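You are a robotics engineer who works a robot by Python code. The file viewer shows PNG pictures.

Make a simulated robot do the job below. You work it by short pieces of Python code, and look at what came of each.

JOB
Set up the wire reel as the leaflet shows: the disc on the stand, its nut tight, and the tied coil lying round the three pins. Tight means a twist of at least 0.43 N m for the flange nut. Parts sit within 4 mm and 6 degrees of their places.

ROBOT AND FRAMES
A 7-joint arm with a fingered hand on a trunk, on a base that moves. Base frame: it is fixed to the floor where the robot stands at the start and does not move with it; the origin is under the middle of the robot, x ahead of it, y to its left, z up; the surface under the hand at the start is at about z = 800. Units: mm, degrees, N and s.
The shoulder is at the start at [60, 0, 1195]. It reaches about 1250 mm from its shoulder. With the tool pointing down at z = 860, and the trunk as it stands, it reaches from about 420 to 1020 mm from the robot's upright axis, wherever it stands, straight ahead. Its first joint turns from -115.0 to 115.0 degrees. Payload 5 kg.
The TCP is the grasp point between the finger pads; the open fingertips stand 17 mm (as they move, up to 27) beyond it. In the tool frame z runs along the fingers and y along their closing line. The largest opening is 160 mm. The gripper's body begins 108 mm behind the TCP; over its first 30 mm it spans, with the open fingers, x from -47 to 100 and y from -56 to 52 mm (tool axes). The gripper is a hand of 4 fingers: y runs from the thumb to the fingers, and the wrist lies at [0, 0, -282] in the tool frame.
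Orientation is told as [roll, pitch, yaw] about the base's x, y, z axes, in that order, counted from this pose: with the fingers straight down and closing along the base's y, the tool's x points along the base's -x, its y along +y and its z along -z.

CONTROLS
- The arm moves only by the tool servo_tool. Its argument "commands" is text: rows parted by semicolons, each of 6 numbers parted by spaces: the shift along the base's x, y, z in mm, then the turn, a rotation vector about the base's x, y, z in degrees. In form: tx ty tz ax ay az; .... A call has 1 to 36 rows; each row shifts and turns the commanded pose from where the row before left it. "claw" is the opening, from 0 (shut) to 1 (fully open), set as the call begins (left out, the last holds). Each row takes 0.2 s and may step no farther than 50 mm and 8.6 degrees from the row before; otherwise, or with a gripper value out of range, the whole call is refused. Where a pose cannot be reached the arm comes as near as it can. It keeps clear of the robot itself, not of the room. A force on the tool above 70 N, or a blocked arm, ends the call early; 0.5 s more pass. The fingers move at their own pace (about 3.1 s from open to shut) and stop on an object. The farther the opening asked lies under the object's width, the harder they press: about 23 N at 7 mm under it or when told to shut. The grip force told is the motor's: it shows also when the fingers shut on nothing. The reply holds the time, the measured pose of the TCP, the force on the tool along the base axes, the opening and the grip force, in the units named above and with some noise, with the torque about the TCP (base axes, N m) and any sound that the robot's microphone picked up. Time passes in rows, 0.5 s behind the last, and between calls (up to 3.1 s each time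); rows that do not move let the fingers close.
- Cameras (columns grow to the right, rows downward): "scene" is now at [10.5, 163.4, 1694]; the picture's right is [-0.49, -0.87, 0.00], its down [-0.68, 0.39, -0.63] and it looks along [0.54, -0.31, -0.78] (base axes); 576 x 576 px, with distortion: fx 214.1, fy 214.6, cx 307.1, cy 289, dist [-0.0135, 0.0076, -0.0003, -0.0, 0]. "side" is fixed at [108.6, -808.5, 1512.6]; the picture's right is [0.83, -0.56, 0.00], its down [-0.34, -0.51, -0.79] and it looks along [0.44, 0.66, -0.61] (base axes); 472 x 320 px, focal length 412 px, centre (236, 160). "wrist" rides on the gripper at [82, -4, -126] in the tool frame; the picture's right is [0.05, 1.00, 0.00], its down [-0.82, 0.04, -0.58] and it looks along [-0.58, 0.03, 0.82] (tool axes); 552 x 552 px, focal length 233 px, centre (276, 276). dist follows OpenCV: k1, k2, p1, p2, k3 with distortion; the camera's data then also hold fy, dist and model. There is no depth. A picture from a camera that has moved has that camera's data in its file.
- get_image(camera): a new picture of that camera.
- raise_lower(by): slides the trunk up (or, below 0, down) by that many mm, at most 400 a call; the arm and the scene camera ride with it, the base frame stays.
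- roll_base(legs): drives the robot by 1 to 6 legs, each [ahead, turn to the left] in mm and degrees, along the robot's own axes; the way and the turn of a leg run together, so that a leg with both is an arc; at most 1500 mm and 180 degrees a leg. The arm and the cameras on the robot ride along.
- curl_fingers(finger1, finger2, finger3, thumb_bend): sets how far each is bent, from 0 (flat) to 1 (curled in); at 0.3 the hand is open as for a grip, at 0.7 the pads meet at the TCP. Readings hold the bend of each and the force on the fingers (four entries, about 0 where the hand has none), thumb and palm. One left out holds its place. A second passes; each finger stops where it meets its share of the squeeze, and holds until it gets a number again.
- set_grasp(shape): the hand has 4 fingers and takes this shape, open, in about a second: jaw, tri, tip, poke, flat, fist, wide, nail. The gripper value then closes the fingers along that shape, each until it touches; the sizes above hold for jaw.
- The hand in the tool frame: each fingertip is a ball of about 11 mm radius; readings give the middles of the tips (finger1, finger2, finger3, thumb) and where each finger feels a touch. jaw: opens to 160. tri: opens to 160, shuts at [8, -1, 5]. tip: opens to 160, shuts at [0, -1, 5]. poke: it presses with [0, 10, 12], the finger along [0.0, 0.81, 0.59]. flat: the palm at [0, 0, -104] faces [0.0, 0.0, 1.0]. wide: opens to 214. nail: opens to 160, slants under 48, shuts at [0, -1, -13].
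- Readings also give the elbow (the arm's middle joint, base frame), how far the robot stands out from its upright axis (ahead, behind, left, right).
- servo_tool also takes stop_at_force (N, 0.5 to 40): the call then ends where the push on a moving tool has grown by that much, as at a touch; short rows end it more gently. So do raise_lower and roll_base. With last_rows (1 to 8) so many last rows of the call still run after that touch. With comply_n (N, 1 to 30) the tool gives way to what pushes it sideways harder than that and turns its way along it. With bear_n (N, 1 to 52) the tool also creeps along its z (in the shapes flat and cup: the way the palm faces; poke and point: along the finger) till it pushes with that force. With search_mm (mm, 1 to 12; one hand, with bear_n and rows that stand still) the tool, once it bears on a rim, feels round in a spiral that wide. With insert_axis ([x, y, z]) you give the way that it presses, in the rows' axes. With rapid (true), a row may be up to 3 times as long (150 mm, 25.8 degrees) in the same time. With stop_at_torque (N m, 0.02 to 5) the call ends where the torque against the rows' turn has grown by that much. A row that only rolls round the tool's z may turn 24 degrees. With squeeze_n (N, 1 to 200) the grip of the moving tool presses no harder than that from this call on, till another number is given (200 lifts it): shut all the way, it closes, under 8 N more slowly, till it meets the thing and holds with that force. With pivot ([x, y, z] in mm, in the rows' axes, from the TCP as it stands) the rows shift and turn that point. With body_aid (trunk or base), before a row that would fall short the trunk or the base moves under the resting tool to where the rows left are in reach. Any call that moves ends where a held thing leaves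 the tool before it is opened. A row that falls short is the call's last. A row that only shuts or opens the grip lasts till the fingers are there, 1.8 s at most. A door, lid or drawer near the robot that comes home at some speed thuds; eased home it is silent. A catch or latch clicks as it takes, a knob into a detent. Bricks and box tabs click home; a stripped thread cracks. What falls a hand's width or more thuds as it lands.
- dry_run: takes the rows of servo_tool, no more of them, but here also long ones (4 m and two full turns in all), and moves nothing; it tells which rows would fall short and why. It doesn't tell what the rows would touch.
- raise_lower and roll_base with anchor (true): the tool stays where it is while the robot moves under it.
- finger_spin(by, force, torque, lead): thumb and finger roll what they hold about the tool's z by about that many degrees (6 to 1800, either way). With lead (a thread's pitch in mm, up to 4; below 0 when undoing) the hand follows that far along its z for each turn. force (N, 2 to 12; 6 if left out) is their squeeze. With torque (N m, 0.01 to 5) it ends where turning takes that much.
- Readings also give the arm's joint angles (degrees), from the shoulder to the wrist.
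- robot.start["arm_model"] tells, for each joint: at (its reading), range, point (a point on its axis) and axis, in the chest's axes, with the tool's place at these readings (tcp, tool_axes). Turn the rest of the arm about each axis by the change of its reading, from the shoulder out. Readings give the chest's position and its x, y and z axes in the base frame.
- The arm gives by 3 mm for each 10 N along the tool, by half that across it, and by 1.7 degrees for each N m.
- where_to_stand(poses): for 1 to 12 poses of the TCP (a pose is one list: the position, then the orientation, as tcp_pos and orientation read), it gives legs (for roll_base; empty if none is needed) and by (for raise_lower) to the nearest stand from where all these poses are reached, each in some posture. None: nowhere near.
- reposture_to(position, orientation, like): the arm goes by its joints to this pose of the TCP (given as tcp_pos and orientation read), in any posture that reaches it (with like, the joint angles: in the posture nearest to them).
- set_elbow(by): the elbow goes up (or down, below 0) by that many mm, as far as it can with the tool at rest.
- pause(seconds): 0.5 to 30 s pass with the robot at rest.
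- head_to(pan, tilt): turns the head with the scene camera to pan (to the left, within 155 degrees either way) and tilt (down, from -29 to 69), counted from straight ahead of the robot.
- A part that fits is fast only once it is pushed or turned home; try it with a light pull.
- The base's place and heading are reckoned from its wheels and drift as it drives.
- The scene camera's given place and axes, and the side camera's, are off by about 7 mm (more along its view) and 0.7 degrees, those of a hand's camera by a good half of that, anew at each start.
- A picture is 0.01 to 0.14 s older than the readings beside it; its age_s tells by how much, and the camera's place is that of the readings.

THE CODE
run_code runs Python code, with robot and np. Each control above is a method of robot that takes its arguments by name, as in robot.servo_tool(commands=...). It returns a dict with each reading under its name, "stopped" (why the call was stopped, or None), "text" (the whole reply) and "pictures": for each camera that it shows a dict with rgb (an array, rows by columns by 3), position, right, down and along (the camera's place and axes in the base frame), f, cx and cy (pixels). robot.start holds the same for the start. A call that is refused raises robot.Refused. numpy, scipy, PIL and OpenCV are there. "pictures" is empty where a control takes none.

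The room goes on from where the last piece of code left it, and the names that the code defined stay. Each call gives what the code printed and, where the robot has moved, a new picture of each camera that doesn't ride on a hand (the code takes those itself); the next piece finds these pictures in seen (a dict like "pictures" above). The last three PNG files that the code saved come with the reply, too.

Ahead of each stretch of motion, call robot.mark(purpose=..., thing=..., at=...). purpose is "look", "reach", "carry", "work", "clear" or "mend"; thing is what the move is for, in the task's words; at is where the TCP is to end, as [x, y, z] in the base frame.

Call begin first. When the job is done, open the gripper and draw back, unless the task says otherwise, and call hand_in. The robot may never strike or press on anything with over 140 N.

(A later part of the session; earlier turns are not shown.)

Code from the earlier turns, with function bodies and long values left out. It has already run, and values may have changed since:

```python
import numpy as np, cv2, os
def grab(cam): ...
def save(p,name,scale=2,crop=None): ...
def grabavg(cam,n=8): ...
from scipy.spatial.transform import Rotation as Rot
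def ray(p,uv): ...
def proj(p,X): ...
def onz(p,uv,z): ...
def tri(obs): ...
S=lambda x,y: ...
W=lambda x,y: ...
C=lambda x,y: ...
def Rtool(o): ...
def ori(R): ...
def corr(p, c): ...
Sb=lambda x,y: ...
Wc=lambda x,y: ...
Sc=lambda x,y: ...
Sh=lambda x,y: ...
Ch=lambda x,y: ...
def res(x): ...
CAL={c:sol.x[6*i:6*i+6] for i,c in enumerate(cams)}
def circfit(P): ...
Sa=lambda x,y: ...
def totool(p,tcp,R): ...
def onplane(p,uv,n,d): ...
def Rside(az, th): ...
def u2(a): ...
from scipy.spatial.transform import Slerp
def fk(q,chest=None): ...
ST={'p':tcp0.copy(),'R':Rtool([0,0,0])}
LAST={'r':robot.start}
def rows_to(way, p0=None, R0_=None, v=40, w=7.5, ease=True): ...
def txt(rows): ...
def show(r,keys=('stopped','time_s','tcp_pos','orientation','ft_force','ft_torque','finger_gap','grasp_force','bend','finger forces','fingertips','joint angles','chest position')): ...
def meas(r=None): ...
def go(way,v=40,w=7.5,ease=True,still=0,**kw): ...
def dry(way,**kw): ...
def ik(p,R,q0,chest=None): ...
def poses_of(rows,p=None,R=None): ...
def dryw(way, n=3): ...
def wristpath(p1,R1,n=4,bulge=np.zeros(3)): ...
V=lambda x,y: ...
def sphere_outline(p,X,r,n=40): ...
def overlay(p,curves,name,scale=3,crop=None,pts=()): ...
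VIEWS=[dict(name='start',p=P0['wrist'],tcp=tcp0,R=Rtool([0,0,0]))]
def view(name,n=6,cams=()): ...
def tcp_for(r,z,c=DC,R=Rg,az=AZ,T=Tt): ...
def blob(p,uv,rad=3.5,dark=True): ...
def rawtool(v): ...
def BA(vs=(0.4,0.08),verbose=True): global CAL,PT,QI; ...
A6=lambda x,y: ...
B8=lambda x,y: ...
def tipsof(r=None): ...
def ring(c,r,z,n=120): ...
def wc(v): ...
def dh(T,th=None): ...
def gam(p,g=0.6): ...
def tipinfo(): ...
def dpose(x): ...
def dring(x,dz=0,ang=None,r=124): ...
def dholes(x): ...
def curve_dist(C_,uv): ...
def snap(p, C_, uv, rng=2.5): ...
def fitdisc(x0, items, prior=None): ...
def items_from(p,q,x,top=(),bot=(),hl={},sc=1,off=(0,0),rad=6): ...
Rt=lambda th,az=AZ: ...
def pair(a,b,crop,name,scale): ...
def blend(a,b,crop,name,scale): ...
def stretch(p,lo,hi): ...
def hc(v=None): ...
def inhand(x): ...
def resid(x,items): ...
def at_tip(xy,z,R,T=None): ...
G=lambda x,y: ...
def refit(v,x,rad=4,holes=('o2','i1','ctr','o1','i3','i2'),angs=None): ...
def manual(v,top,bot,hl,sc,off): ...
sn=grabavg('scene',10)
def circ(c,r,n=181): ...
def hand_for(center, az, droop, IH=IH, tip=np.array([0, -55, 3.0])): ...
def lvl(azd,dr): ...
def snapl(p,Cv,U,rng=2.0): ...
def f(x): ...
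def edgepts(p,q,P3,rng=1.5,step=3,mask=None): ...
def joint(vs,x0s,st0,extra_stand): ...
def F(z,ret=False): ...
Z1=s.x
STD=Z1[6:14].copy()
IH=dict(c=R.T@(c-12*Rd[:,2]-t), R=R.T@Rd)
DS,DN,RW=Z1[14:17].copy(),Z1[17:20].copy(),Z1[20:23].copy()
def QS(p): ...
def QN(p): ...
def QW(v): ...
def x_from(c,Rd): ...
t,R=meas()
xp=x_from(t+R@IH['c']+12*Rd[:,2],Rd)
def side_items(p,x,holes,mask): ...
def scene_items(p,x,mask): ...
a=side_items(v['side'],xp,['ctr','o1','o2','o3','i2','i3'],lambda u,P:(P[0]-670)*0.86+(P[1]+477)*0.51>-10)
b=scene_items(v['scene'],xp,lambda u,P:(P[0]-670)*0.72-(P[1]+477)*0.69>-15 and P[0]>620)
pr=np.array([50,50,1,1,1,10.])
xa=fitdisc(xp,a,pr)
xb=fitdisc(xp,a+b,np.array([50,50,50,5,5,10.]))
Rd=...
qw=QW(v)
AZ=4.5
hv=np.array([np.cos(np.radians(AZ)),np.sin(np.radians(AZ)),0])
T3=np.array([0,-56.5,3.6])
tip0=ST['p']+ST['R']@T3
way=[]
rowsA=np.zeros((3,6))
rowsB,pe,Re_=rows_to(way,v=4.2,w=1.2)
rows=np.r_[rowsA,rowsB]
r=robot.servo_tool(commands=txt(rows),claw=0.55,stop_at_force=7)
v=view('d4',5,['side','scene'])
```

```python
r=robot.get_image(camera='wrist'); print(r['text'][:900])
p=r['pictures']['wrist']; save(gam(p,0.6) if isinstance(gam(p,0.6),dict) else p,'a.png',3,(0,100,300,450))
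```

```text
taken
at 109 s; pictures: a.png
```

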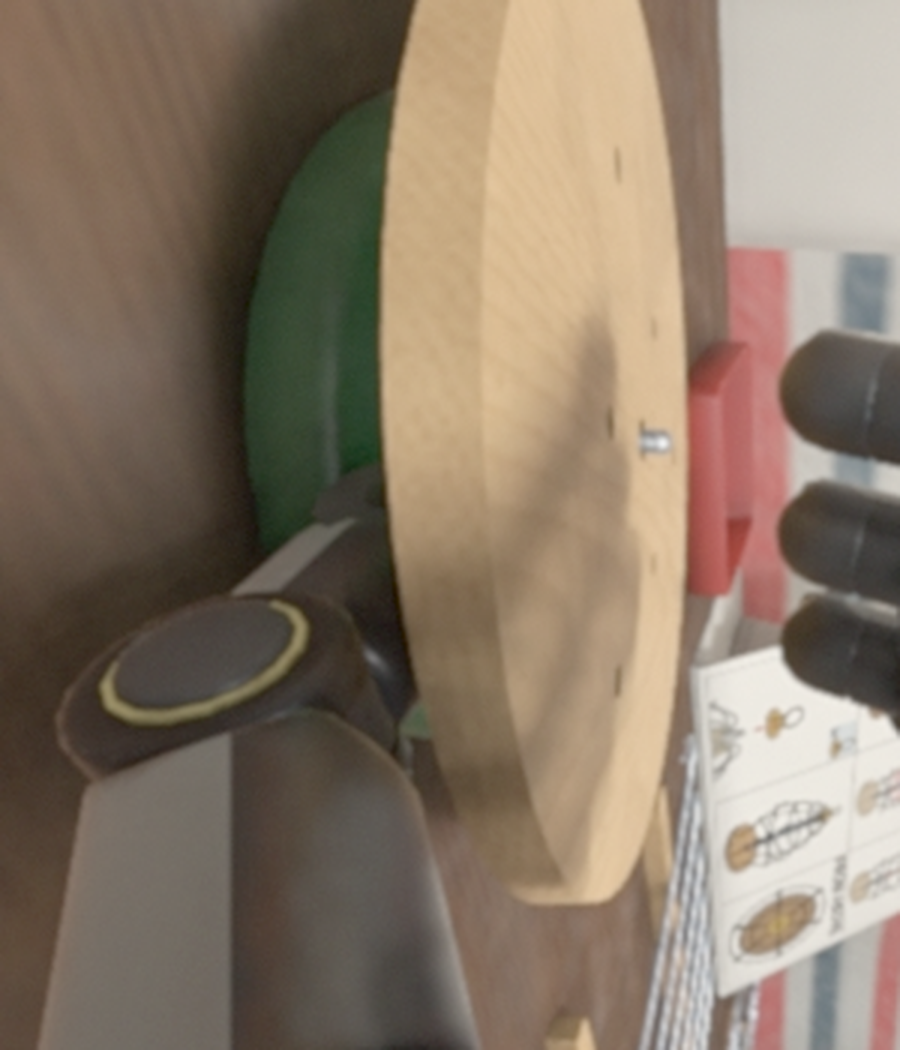

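```python
r=go([(ST['p']+[0,0,1.5]-hv*2,None),(ST['p']+[0,0,1.5]-hv*12,None)],v=3.5,ease=False,stop_at_force=7); tipinfo()
v=view('d5',1); save(gam(v['p'],0.6),'a.png',3,(0,100,300,450))
```

```text
stopped: None | time_s: 112.5 | tcp_pos: [588.7, -462.7, 902.3] | orientation: [86.1, 1.5, -85.6] | ft_force: [-0.1, 1.1, 0.9] | ft_torque: [0.06, 0.01, 0.03] | finger_gap: 70.5 | grasp_force: 0.0 | bend: [0.75, 0.75, 0.74, 0.51] | finger forces: [0.0, 0.0, 0.0, 0.1, 2.5, 0.0] | fingertips: [[30.4, 4.5, -5.8], [0.0, 5.0, -6.1], [-29.8, 6.3, -6.2], [0.6, -71.4, 7.1]] | joint angles: [86.6, 69.0, 26.7, 112.0, -80.4, -61.4, -1.5] | chest position: [-0.7, 0.3, 1196.0]
  extra {'touch': [None, None, None, [0.3, -84.9, 7.4]], "joints allow a turn about the tool's z of": [170.0, -170.0]}
tips world [[580.9, -432.9, 908.0], [583.0, -463.3, 907.7], [585.3, -493.0, 908.2], [590.7, -460.1, 830.6]] r [99.61 88.4  86.6  81.35]
at 113 s; pictures: scene, side, a.png
```

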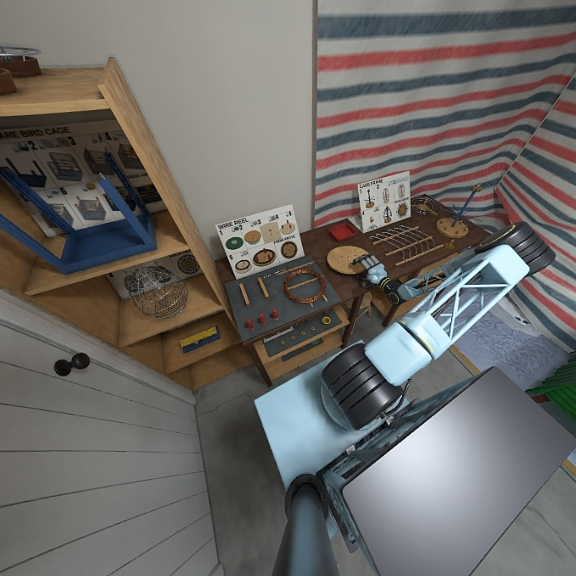

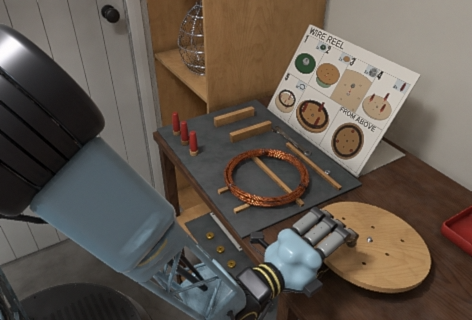

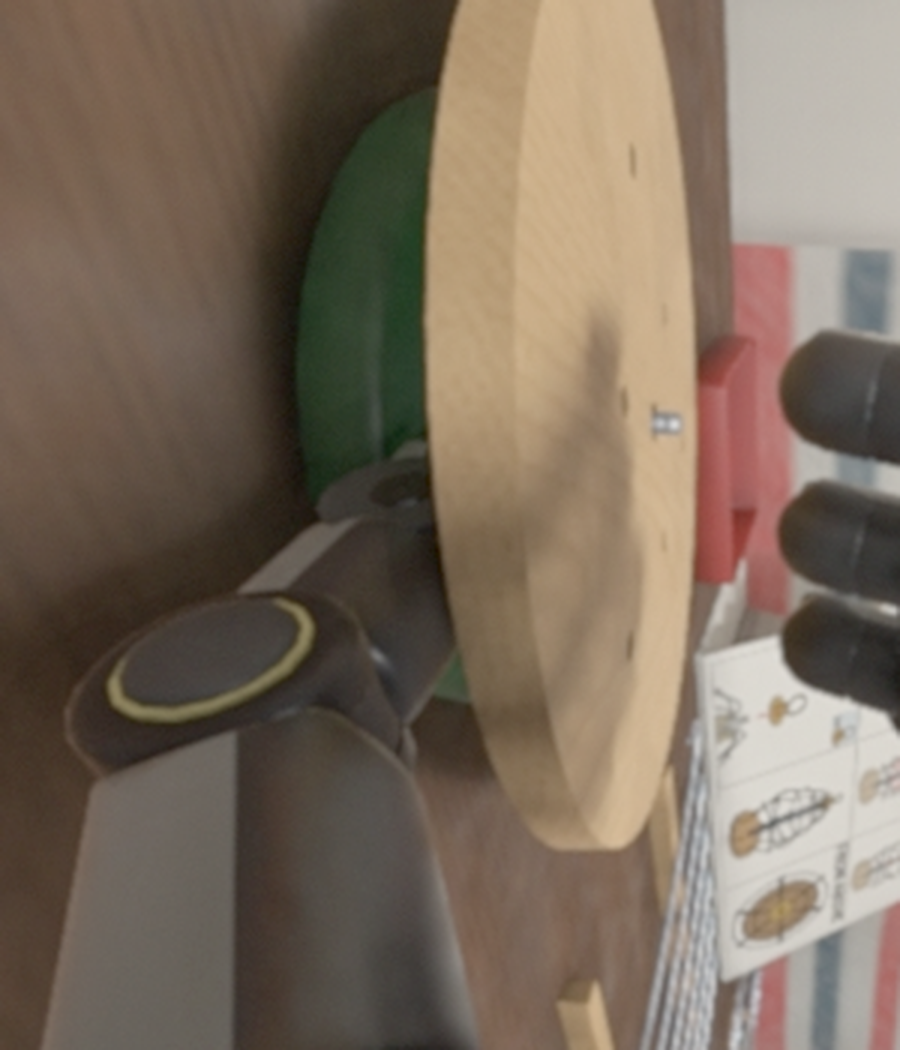

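```python
T3=np.array([0,-71.4,7.1]); t,R=meas(); tip0=t+R@T3; print(tip0, ST['p']+ST['R']@T3)
ST['p']=ST['p']
off_=ST['p']-t
way=[]
for back,z,th in((12,831,4.5),(26,824,6),(45,823,7),(70,823,7)):
    Rr=Rt(th,AZ); way.append((at_tip(tip0[:2]-hv[:2]*back,z,Rr,T3)+off_*[1,1,0.5],Rr))
r=go(way,v=6,w=1.2,stop_at_force=7); tipinfo()
v=view('d6',5,['side','scene']); save(v['p'],'a.png',4,(60,80,330,400)); save(v['side'],'b.png',7,(290,190,440,315))
```

```text
[ 590.78 -460.66  830.61] [ 592.47 -460.1   834.31]
stopped: stopped in row 13: the force on the tool changed by as much as was asked; the commanded pose now lies on the row's line, as far along as the tool got | time_s: 118.6 | tcp_pos: [523.7, -466.0, 896.4] | orientation: [83.1, -0.2, -85.5] | ft_force: [1.0, 0.1, 6.8] | ft_torque: [0.06, -0.14, 0.01] | finger_gap: 92.2 | grasp_force: 0.0 | bend: [0.54, 0.54, 0.54, 0.37] | finger forces: [0.0, 0.1, 0.0, 0.0, 7.8, 0.1] | fingertips: [[29.7, 42.2, 6.1], [0.6, 42.4, 5.1], [-29.6, 43.2, 6.4], [0.2, -82.6, 4.2]] | joint angles: [90.2, 66.2, 23.0, 115.6, -84.2, -62.3, -2.3] | chest position: [-0.8, 0.6, 1195.3]
  extra {'touch': [None, None, None, [2.2, -95.4, 12.9]], "joints allow a turn about the tool's z of": [170.0, -170.0], 'stopped in row 13': "the force on the tool changed by as much as was asked; the commanded pose now lies on the row's line, as far along as the tool got"}
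tips world [[532.4, -435.4, 937.5], [533.8, -464.5, 937.9], [537.5, -494.5, 938.6], [518.0, -466.5, 813.9]] r [143.98 137.13 133.98 152.71]
at 119 s; pictures: scene, side, a.png, b.png
```

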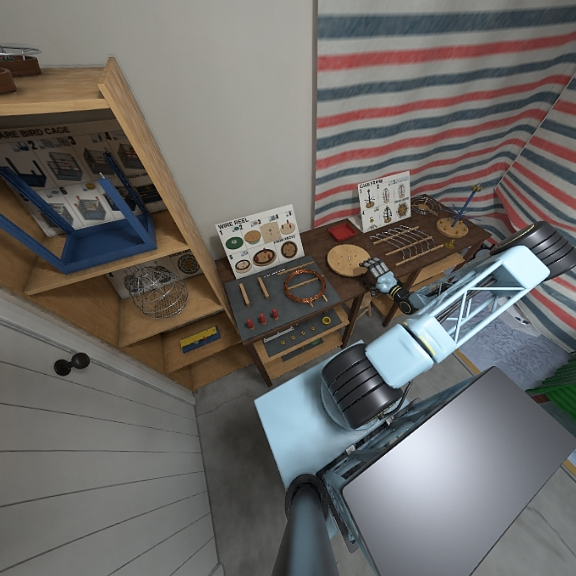

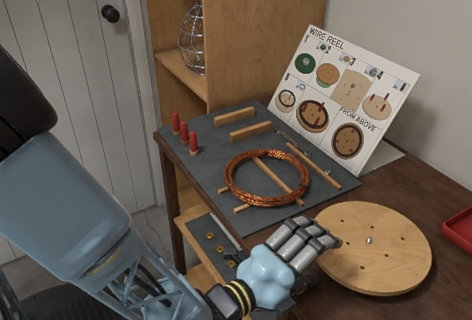

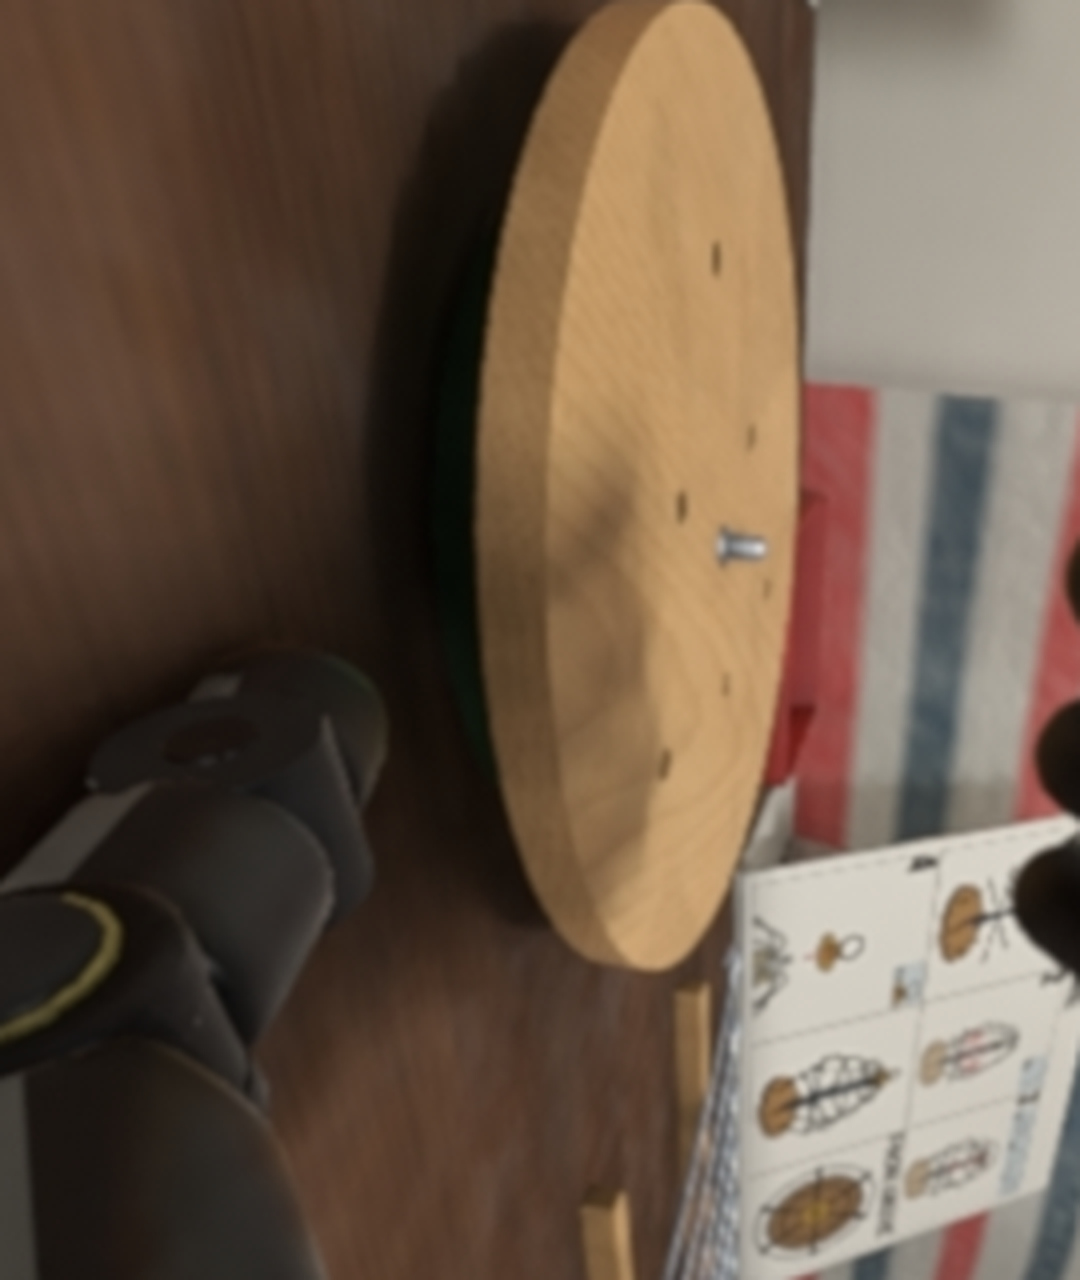

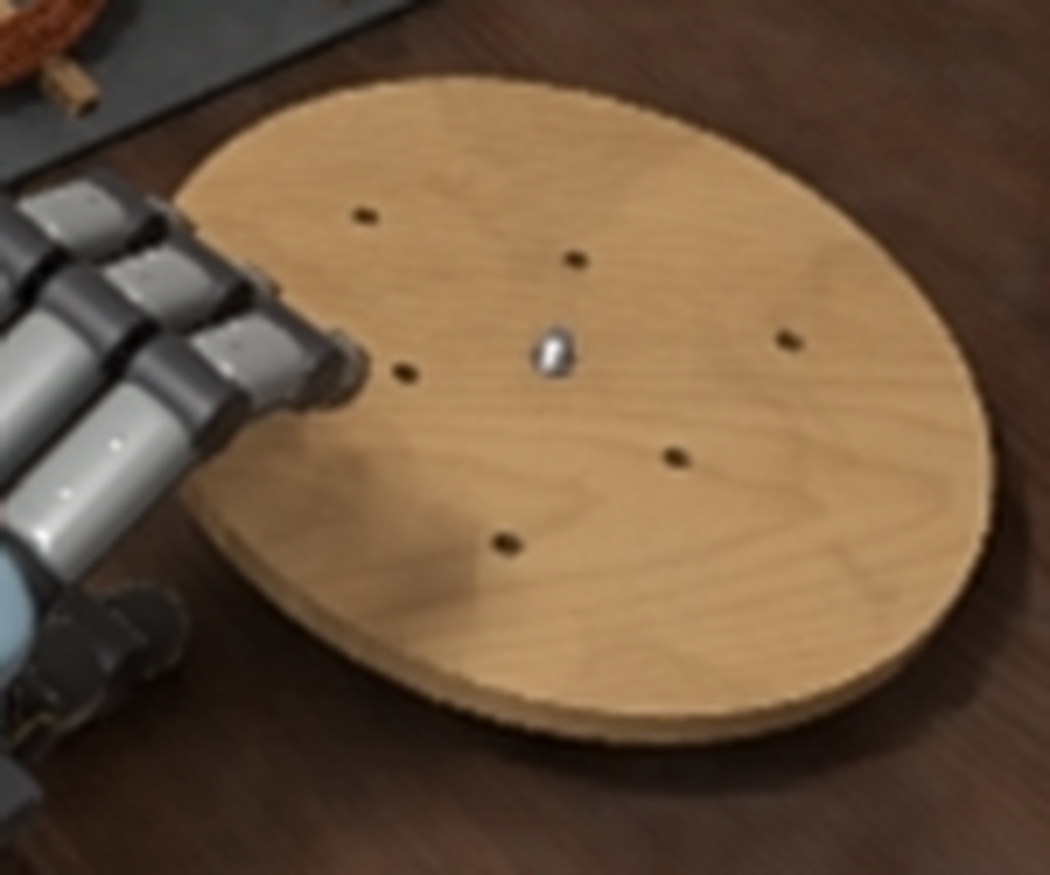

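```python
v=VIEWS[-1]; qw=QW(v)
xg=np.array([670.3,-476.8,843.3,0,0,-26.])
a=side_items(v['side'],xg,['o1','o2','o3','i1','i2','i3'],lambda u,P:P[0]>600 or P[1]<-560)
b=scene_items(v['scene'],xg,lambda u,P:(P[0]-670)*0.72-(P[1]+477)*0.69>-15 and P[0]>620)
xs=fitdisc(xg,a+b)
o4=np.array([60,80])
c=[(qw,k,blob(v['p'],np.array(u)/4+o4,4),0.3) for k,u in {'o2':(716,259),'i3':(751,436),'i1':(682,507),'o3':(767,587),'i2':(726,684),'o1':(664,766)}.items()]
c+=[(qw,'top',u,0.4) for u in edgepts(v['p'],qw,dring(xg),2.5,4,lambda u,P:P[0]>680)]+[(qw,'bot',u,0.4) for u in edgepts(v['p'],qw,dring(xg,-12),2.5,4,lambda u,P:P[0]<600)]
xw=fitdisc(xg,c); xd=fitdisc(xg,a+b+c); print(dholes(xd))
save(v['side'],'a.png',10,(260,120,370,210)); save(v['scene'],'b.png',9,(220,250,340,345)); save(v['side'],'c.png',9,(150,100,270,200))
```

```text
disc [ 670.3 -476.8  843.3    0.     0.   -26. ] rms 0.92 sd [0.02 0.   0.02 0.   0.   0.24]
disc [ 668.   -478.32  843.63   -0.07   -0.53  -26.08] rms 0.93 sd [0.47 0.23 0.18 0.08 0.09 0.23]
disc [ 668.62 -477.87  843.68   -0.1    -0.66  -25.92] rms 1.42 sd [0.25 0.15 0.14 0.07 0.05 0.22]
{'ctr': array([ 668.62, -477.87,  843.68]), 'o3': array([ 734.94, -512.87,  844.51]), 'o2': array([ 665.77, -402.92,  843.52]), 'o1': array([ 605.14, -517.81,  843.03]), 'i3': array([ 707.38, -453.48,  844.08]), 'i1': array([ 628.11, -456.49,  843.18]), 'i2': array([ 670.36, -523.63,  843.78])}
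at 119 s; pictures: a.png, b.png, c.png
```

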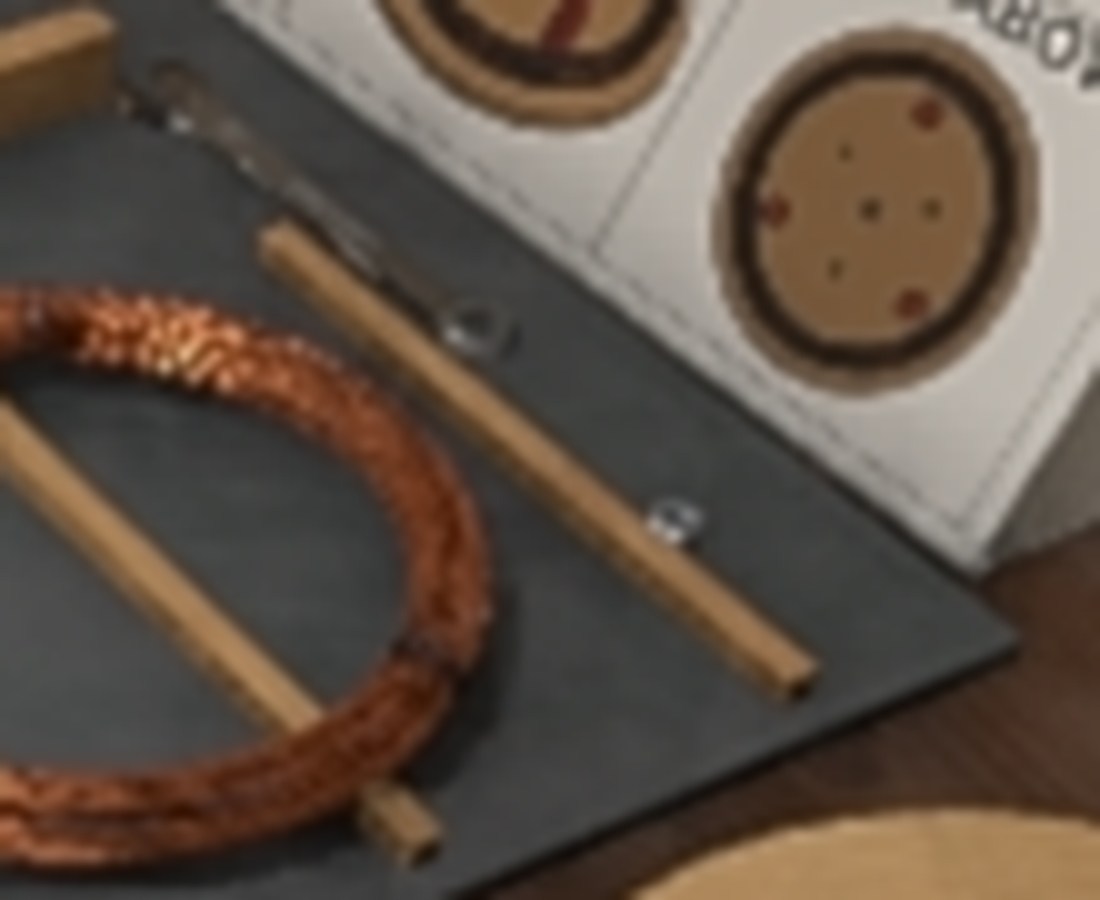

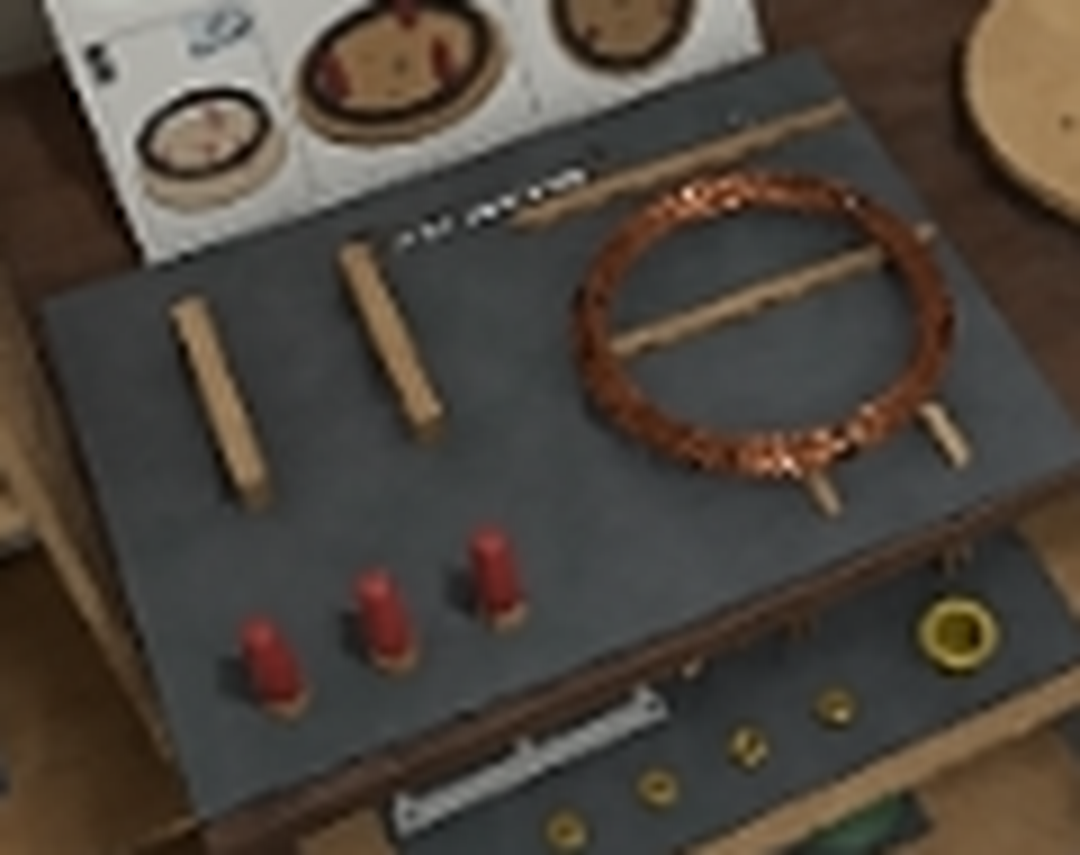

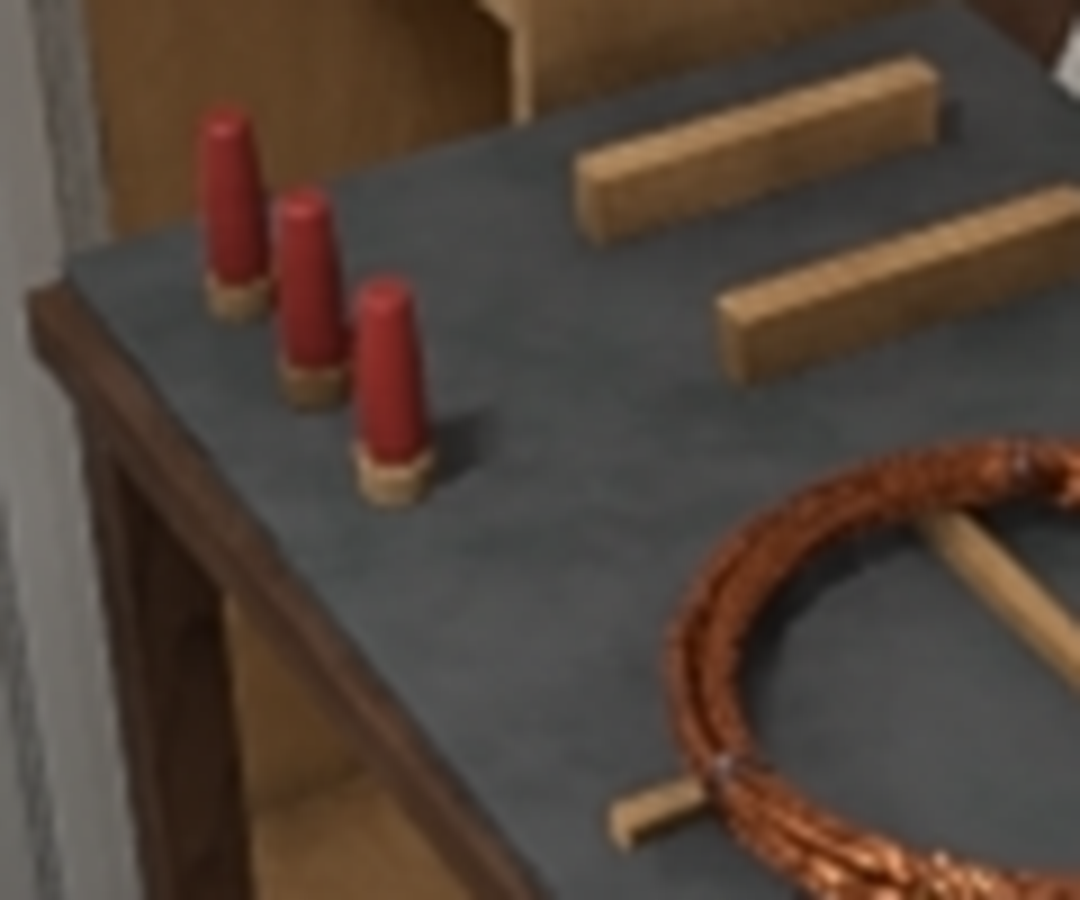

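```python
v=VIEWS[-1]; qs=QS(v['side']); qn=QN(v['scene'])
un=np.array((675,523))/10+(260,120)
print(tri([(qs,un),(qn,np.array((738,118))/9+(220,250))]), onz(qs,un,814), onz(qs,un,817))
for u in [(275,232),(800,668)]: print('stick',onz(qs,np.array(u)/10+(260,120),819))
print(tri([(qs,np.array((275,232))/10+(260,120)),(qn,np.array((520,218))/9+(220,250))]),tri([(qs,np.array((800,668))/10+(260,120)),(qn,np.array((843,107))/9+(220,250))]))
print('spanner',onz(qs,np.array((478,328))/10+(260,120),813),onz(qs,np.array((165,95))/10+(260,120),813))
for a_,b_ in(((225,125),(256,632)),((301,202),(373,582)),((384,292),(488,540))): print('pin',tri([(qs,np.array(a_)/9+(150,100)),(qn,np.array(b_)/9+(220,250))]))
RD=Rtool([0,0,0])
sl=Slerp([0,1],Rot.from_matrix([ST['R'],RD]))
way=[(ST['p']+[2,4,55],sl(0.1).as_matrix()),(np.array([640,-370,985]),sl(0.55).as_matrix()),(np.array([789,-230,885]),RD)]
dryw(way)
```

```text
(array([ 787.04, -237.48,  820.89]), [[0.8, -1.0], [0.2, 0.5]]) [ 789.15 -233.5   814.  ] [ 786.22 -235.97  817.  ]
stick [781.68 -74.25 819.  ]
stick [ 769.66 -298.14  819.  ]
(array([776.24, -80.59, 825.29]), [[0.1, -0.2], [0.0, 0.1]]) (array([ 765.8 , -301.06,  822.92]), [[-0.0, -0.0], [0.0, -0.0]])
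spanner [ 805.27 -136.96  813.  ] [806.18   7.87 813.  ]
pin (array([540.97, 156.84, 884.02]), [[0.3, -0.3], [0.1, 0.2]])
pin (array([537.71,  97.54, 886.89]), [[0.3, -0.3], [0.1, 0.3]])
pin (array([534.05,  38.62, 886.23]), [[0.1, -0.2], [0.1, 0.1]])
every row is in reach
fingertips at the last pose, as now bent (base frame): [[759.0, -188.0, 875.0], [789.0, -188.0, 875.0], [819.0, -187.0, 875.0], [788.0, -313.0, 878.0]]
at 119 s; pictures: scene, side
```

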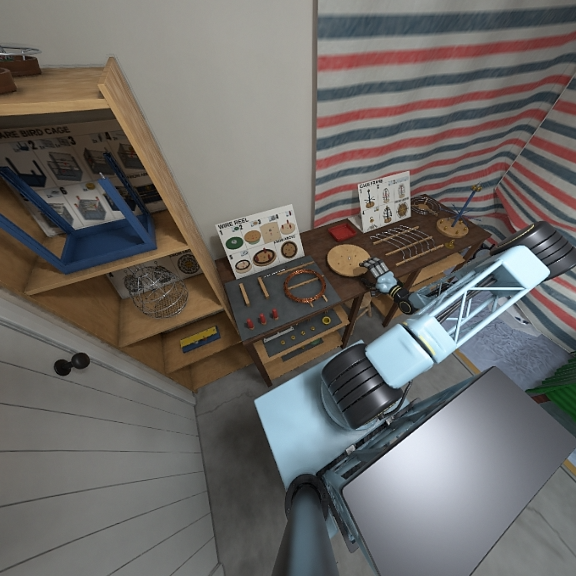

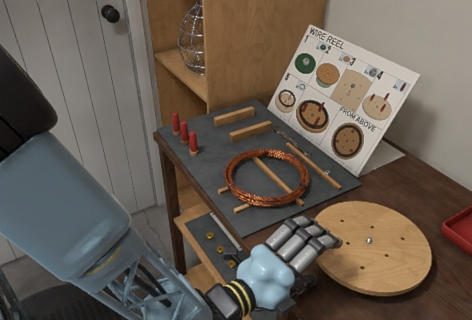

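```python
RD=Rtool([0,0,-3])
sl=Slerp([0,1],Rot.from_matrix([ST['R'],RD]))
way=[(ST['p']+[2,4,55],sl(0.1).as_matrix()),(np.array([640,-372,985]),sl(0.55).as_matrix()),(np.array([788,-236,885]),RD)]
robot.mark(purpose='reach',thing='flange nut',at=[788.,-236.,815.])
r=go(way,v=35,w=7)
r=robot.set_grasp(shape='nail'); LAST['r']=r; show(r)
v=view('n1',5,['side']); save(v['p'],'a.png',2)
```

```text
stopped: None | time_s: 122.7 | tcp_pos: [788.5, -235.2, 880.5] | orientation: [-0.3, 0.1, -3.3] | ft_force: [-0.8, -0.1, -0.2] | ft_torque: [0.0, -0.03, 0.02] | finger_gap: 88.6 | grasp_force: 0.0 | bend: [0.48, 0.48, 0.48, 0.48] | finger forces: [0.1, 0.0, 0.1, 0.1, 0.0, 0.0] | fingertips: [[29.6, 53.5, 5.9], [0.4, 54.0, 5.9], [-30.0, 54.5, 5.9], [-0.5, -58.2, 3.8]] | joint angles: [7.0, 53.1, -16.6, 85.0, -161.6, -44.6, 62.8] | chest position: [-0.7, 0.1, 1195.6]
  extra {"joints allow a turn about the tool's z of": [130.0, -230.0]}
stopped: None | time_s: 123.6 | tcp_pos: [788.3, -235.0, 880.3] | orientation: [-0.4, 0.2, -3.3] | ft_force: [0.0, -0.8, 0.1] | ft_torque: [-0.02, 0.01, 0.0] | finger_gap: 159.3 | grasp_force: 0.1 | bend: [0.05, 0.3, 0.08, 0.31] | finger forces: [0.0, 0.1, 0.0, 0.0, 0.1, 0.1] | fingertips: [[30.3, 120.0, -11.2], [-0.7, 89.9, 6.8], [-30.0, 119.4, -9.1], [0.2, -90.2, 5.4]] | joint angles: [7.0, 53.1, -16.6, 85.1, -161.5, -44.5, 62.8] | chest position: [-0.4, 0.6, 1195.6]
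at 124 s; pictures: scene, side, a.png
```

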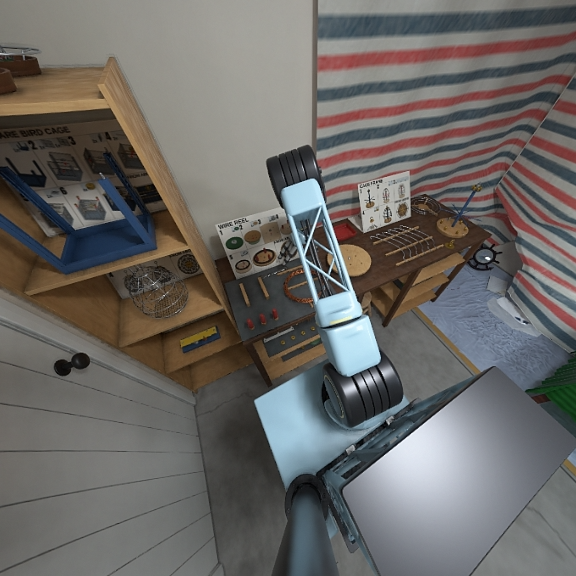

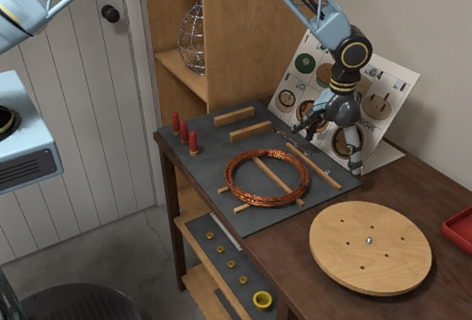

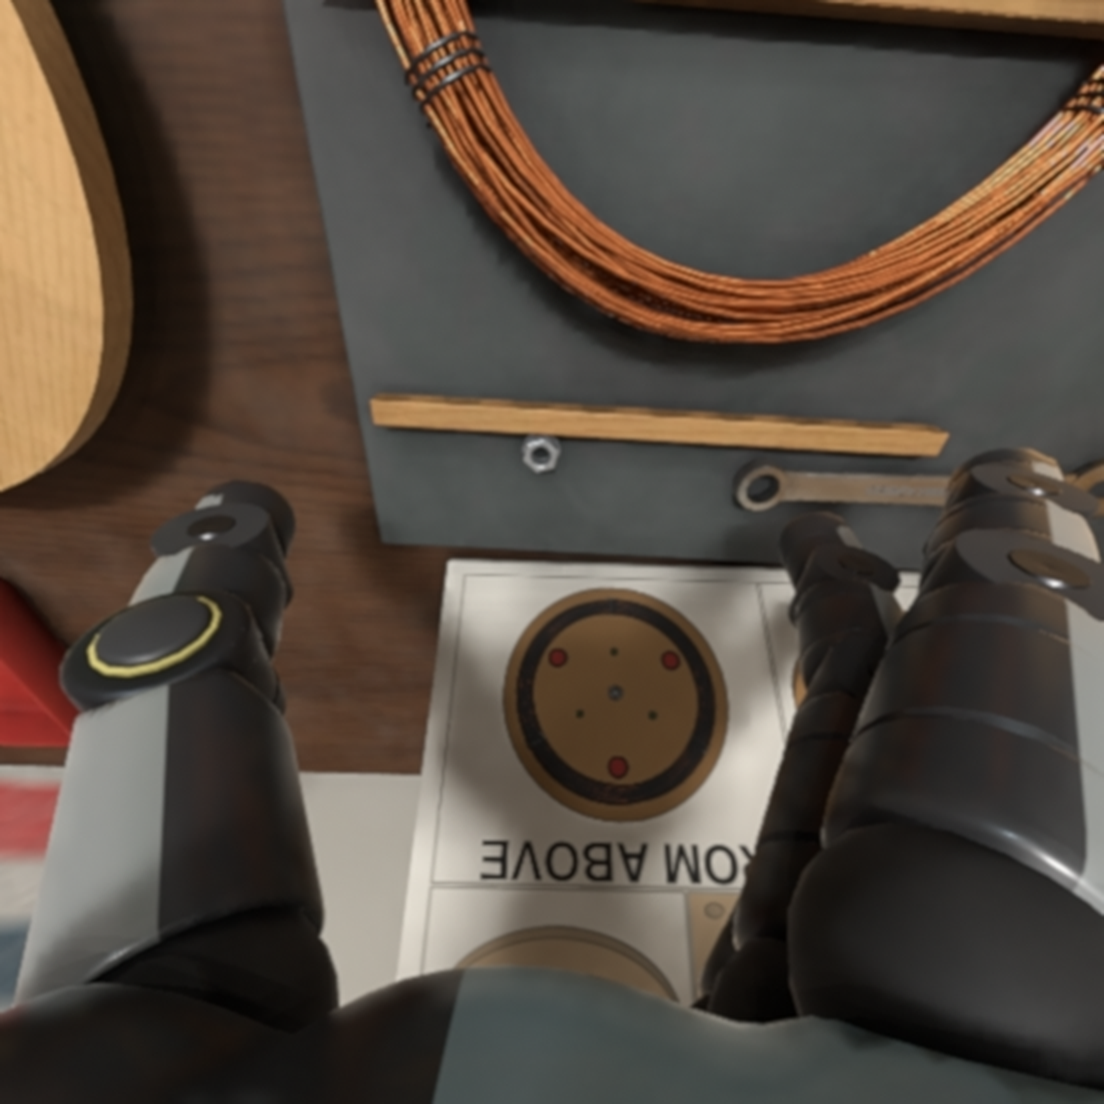

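```python
ST['p']=np.array([788.3,-235.2,880.4])
v=VIEWS[-1]; qw=QW(v); qs=QS(v['side'])
save(v['p'],'a.png',20,(245,195,295,245)); save(v['p'],'b.png',5,(350,200,552,290))
un2=np.array((541,454))/2
print(tri([(qs,un),(qw,un2)]))
print('stick ends',tri([(qs,np.array((800,668))/10+(260,120)),(qw,np.array((372,414))/2)]),tri([(qs,np.array((275,232))/10+(260,120)),(qw,np.array((944,443))/2)]))
print('ring',tri([(qs,np.array((478,328))/10+(260,120)),(qw,np.array((761,487))/2)]))
print(qw['position'],wc(v)['position'])
```

```text
(array([ 786.78, -235.35,  816.28]), [[-0.1, -0.0], [-0.1, 0.1]])
stick ends (array([ 767.58, -299.91,  821.39]), [[0.0, -0.1], [0.1, -0.2]]) (array([781.42, -73.55, 819.57]), [[-0.2, -0.3], [-1.6, 0.0]])
ring (array([ 803.03, -139.11,  815.24]), [[-0.0, -0.0], [-0.0, -0.0]])
[ 708.87 -230.09  998.9 ] [ 710.34 -229.74  998.28]
at 124 s; pictures: a.png, b.png
```

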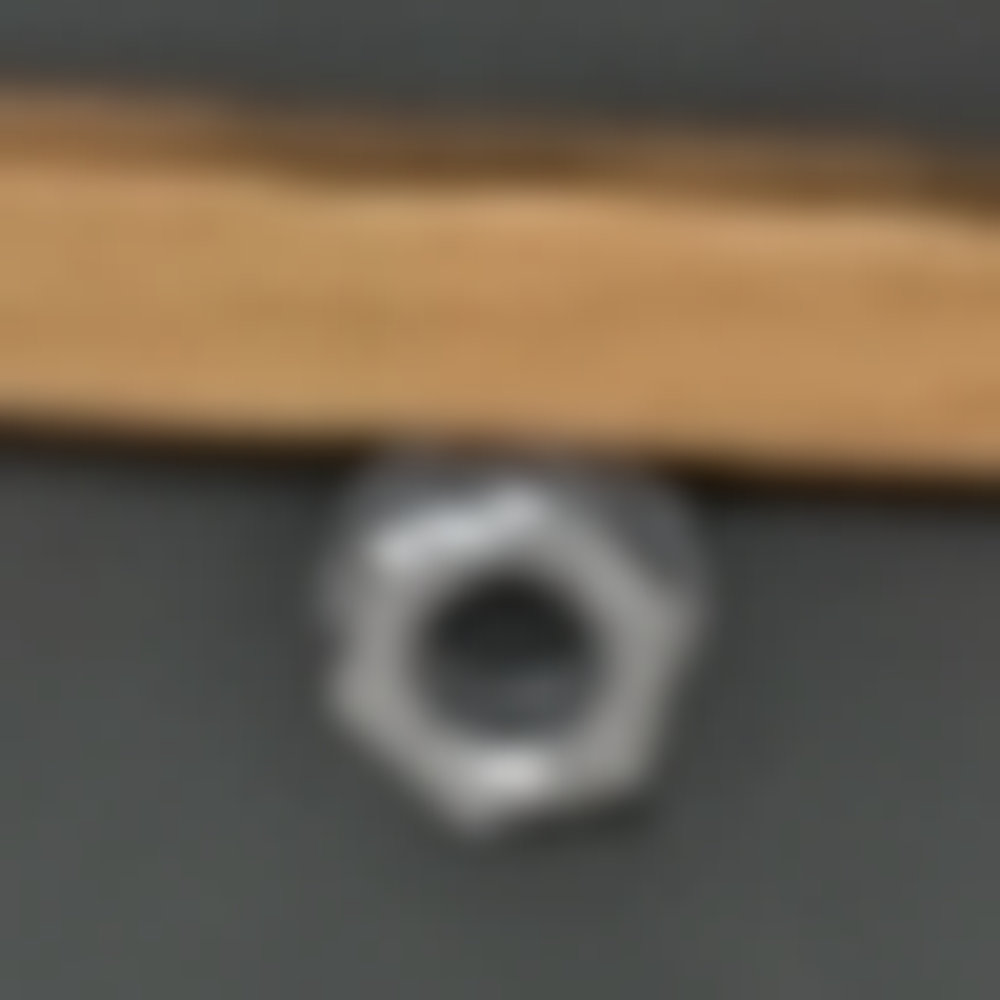

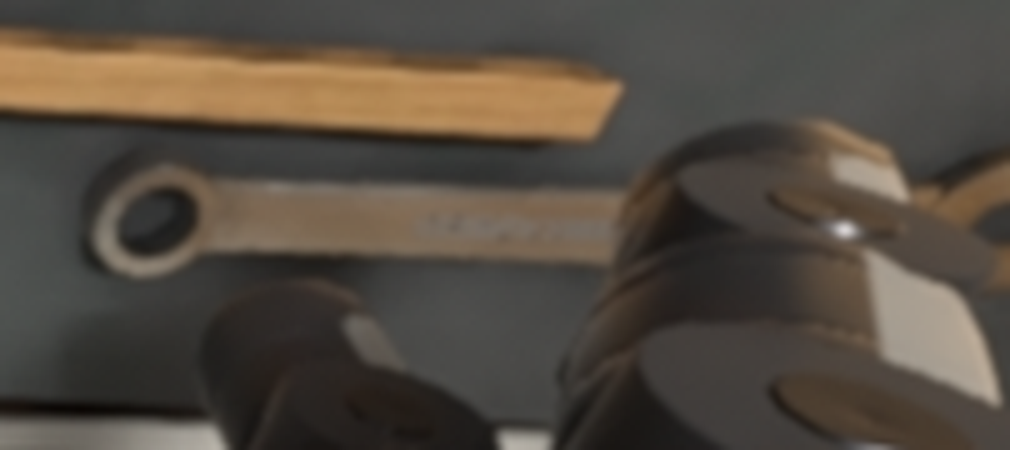

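```python
o5=np.array([245,195])
Cn=onz(qw,np.array((510,660))/20+o5,816.3); print(Cn)
for u in [(535,485),(695,612),(645,785),(475,832),(325,700),(378,542)]:
    d=onz(qw,np.array(u)/20+o5,816.0)-Cn; print(np.hypot(*d[:2]).round(1),(np.degrees(np.arctan2(d[1],d[0]))).round(1))
for u in [(0,405),(500,437),(1000,475),(0,165),(1000,225)]: print('edge',onz(qw,np.array(u)/20+o5,820.5))
for u in [(0,90),(1000,140)]: print('foot',onz(qw,np.array(u)/20+o5,808.5))
for u in [(325,580),(710,570),(370,470),(670,480)]:
    d=onz(qw,np.array(u)/20+o5,810)-Cn; print('fl',d,np.hypot(*d[:2]))
```

```text
[ 787.55 -235.3   816.3 ]
7.6 171.2
8.0 104.2
8.1 44.0
8.2 -11.8
8.1 -76.5
7.4 -133.6
edge [ 774.87 -255.16  820.5 ]
edge [ 776.29 -235.4   820.5 ]
edge [ 777.97 -215.47  820.5 ]
edge [ 765.36 -254.37  820.5 ]
edge [ 767.9  -215.88  820.5 ]
foot [ 766.12 -255.76  808.5 ]
foot [ 768.36 -215.07  808.5 ]
fl [-0.98 -8.04 -6.3 ] 8.09667288475979
fl [-1.35  8.46 -6.3 ] 8.564995738750593
fl [-5.88 -5.93 -6.3 ] 8.348448155148622
fl [-5.37  6.75 -6.3 ] 8.621434326748675
at 124 s; pictures: none, as the robot has not moved
```

```python
RD=Rtool([0,0,-5])
r=go([(np.array([789,-234.5,838]),RD)],v=3.6,w=1,claw=0.17,still=2); tipinfo()
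v=view('n2',5,['side']); save(v['p'],'a.png',6,(190,180,360,340)); save(v['side'],'b.png',10,(290,120,370,200))
```

```text
stopped: None | time_s: 127.0 | tcp_pos: [788.9, -235.4, 838.4] | orientation: [-0.5, 0.0, -5.3] | ft_force: [-0.8, 0.0, -0.6] | ft_torque: [0.01, 0.01, 0.0] | finger_gap: 29.0 | grasp_force: 0.1 | bend: [0.03, 0.68, 0.02, 0.54] | finger forces: [0.0, 0.1, 0.0, 0.1, 0.1, 0.0] | fingertips: [[29.3, 121.6, -12.5], [0.5, 23.9, -12.4], [-30.1, 124.3, -15.0], [0.3, -25.8, -13.9]] | joint angles: [-1.8, 59.9, -30.9, 84.5, -142.5, -45.9, 52.4] | chest position: [-1.1, 0.7, 1197.3]
  extra {'mean force': [0.04, -0.07, -0.09], "joints allow a turn about the tool's z of": [130.0, -230.0]}
tips world [[771.0, -111.5, 849.8], [790.6, -211.4, 850.6], [830.4, -114.3, 852.3], [786.2, -260.9, 852.5]] r [378.93 291.37 396.3  245.04]
at 127 s; pictures: scene, side, a.png, b.png
```

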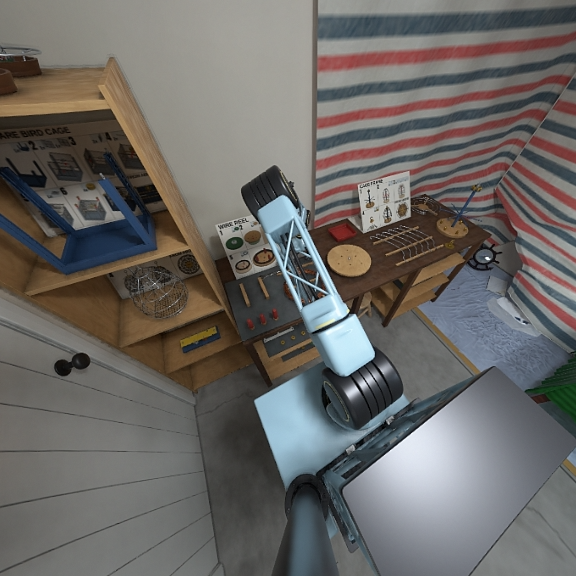

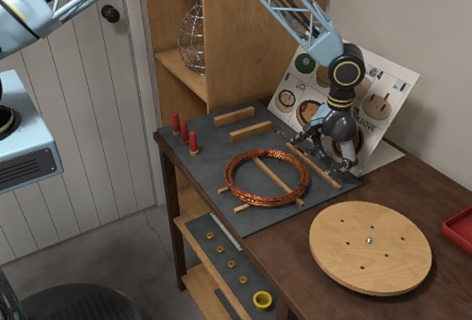

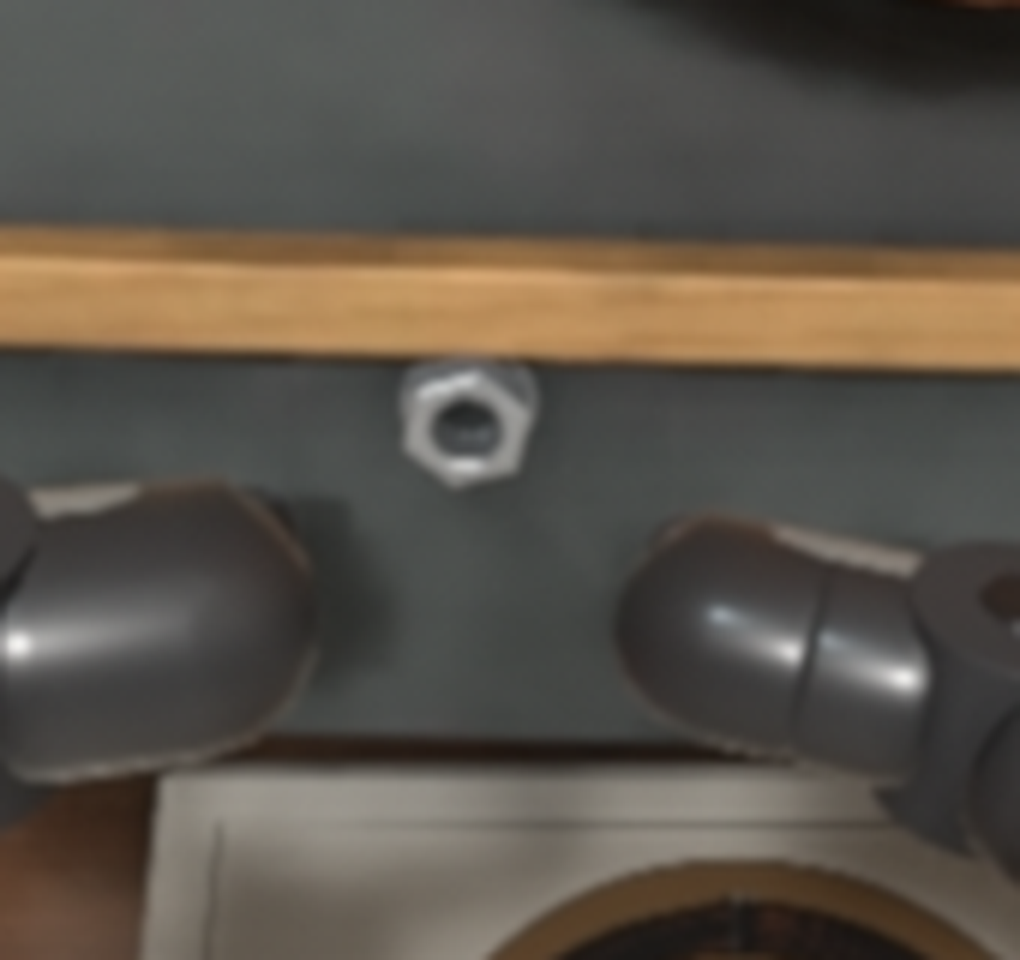

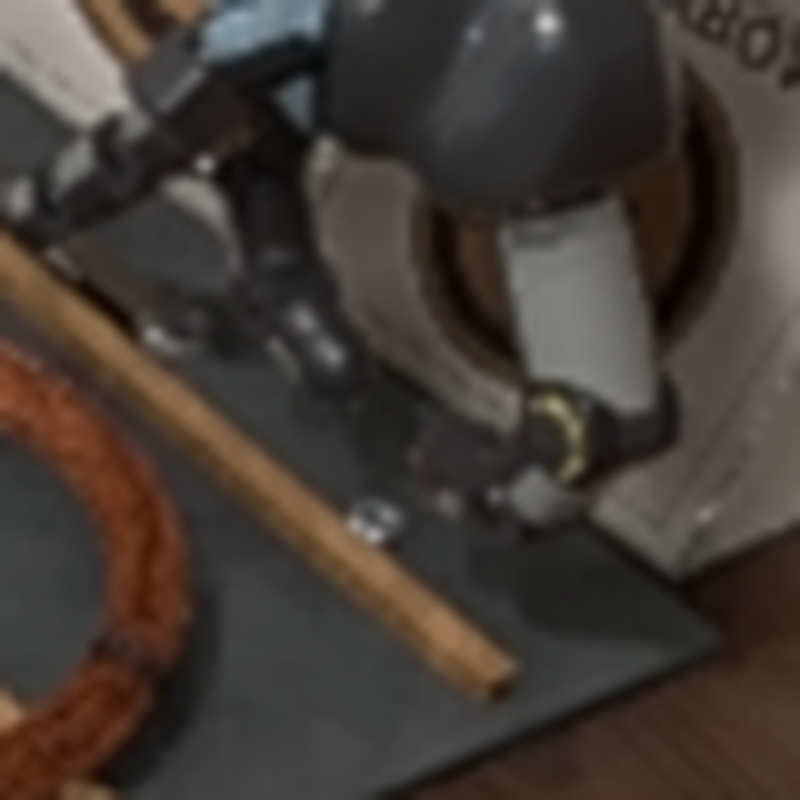

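```python
v=VIEWS[-1]; q2=QW(v); v1=VIEWS[-2]; q1=QW(v1); o6=np.array([190,180])
u2n=np.array((467,427))/6+o6; u1n=np.array((510,660))/20+o5
print(tri([(q1,u1n),(q2,u2n),(qs,un)]), onz(q2,u2n,816.3))
for u in [(0,348),(1020,370),(0,258),(1020,282)]: print('edge',onz(q2,np.array(u)/6+o6,820.5))
o7=np.array([350,200])
for u in [(300,62),(300,122),(590,141),(622,85)]: print('stick',onz(q1,np.array(u)/5+o7,820.5))
for u in [(300,185),(300,256),(600,196),(600,264)]: print('handle',onz(q1,np.array(u)/5+o7,813))
t,R=meas()
tp=tipsof(); ims=[sphere_outline(q2,t+R@tp[i],rr_) for i,rr_ in((1,11),(3,12.2))]
overlay(v['p'],ims,'a.png',6,(190,180,360,340))
save(v['p'],'b.png',2)
```

```text
(array([ 786.88, -235.86,  816.81]), [[-0.7, -0.5], [1.1, 0.1], [0.1, -0.1]]) [ 787.09 -236.65  816.3 ]
edge [ 773.18 -285.81  820.5 ]
edge [ 780.1  -176.25  820.5 ]
edge [ 763.11 -283.23  820.5 ]
edge [ 769.9  -177.94  820.5 ]
stick [ 773.27 -125.38  820.5 ]
stick [ 783.24 -122.16  820.5 ]
stick [786.78 -73.69 820.5 ]
stick [777.29 -73.04 820.5 ]
handle [ 798.   -113.85  813.  ]
handle [ 812.1  -109.29  813.  ]
handle [800.39 -60.55 813.  ]
handle [814.04 -54.13 813.  ]
at 127 s; pictures: a.png, b.png
```

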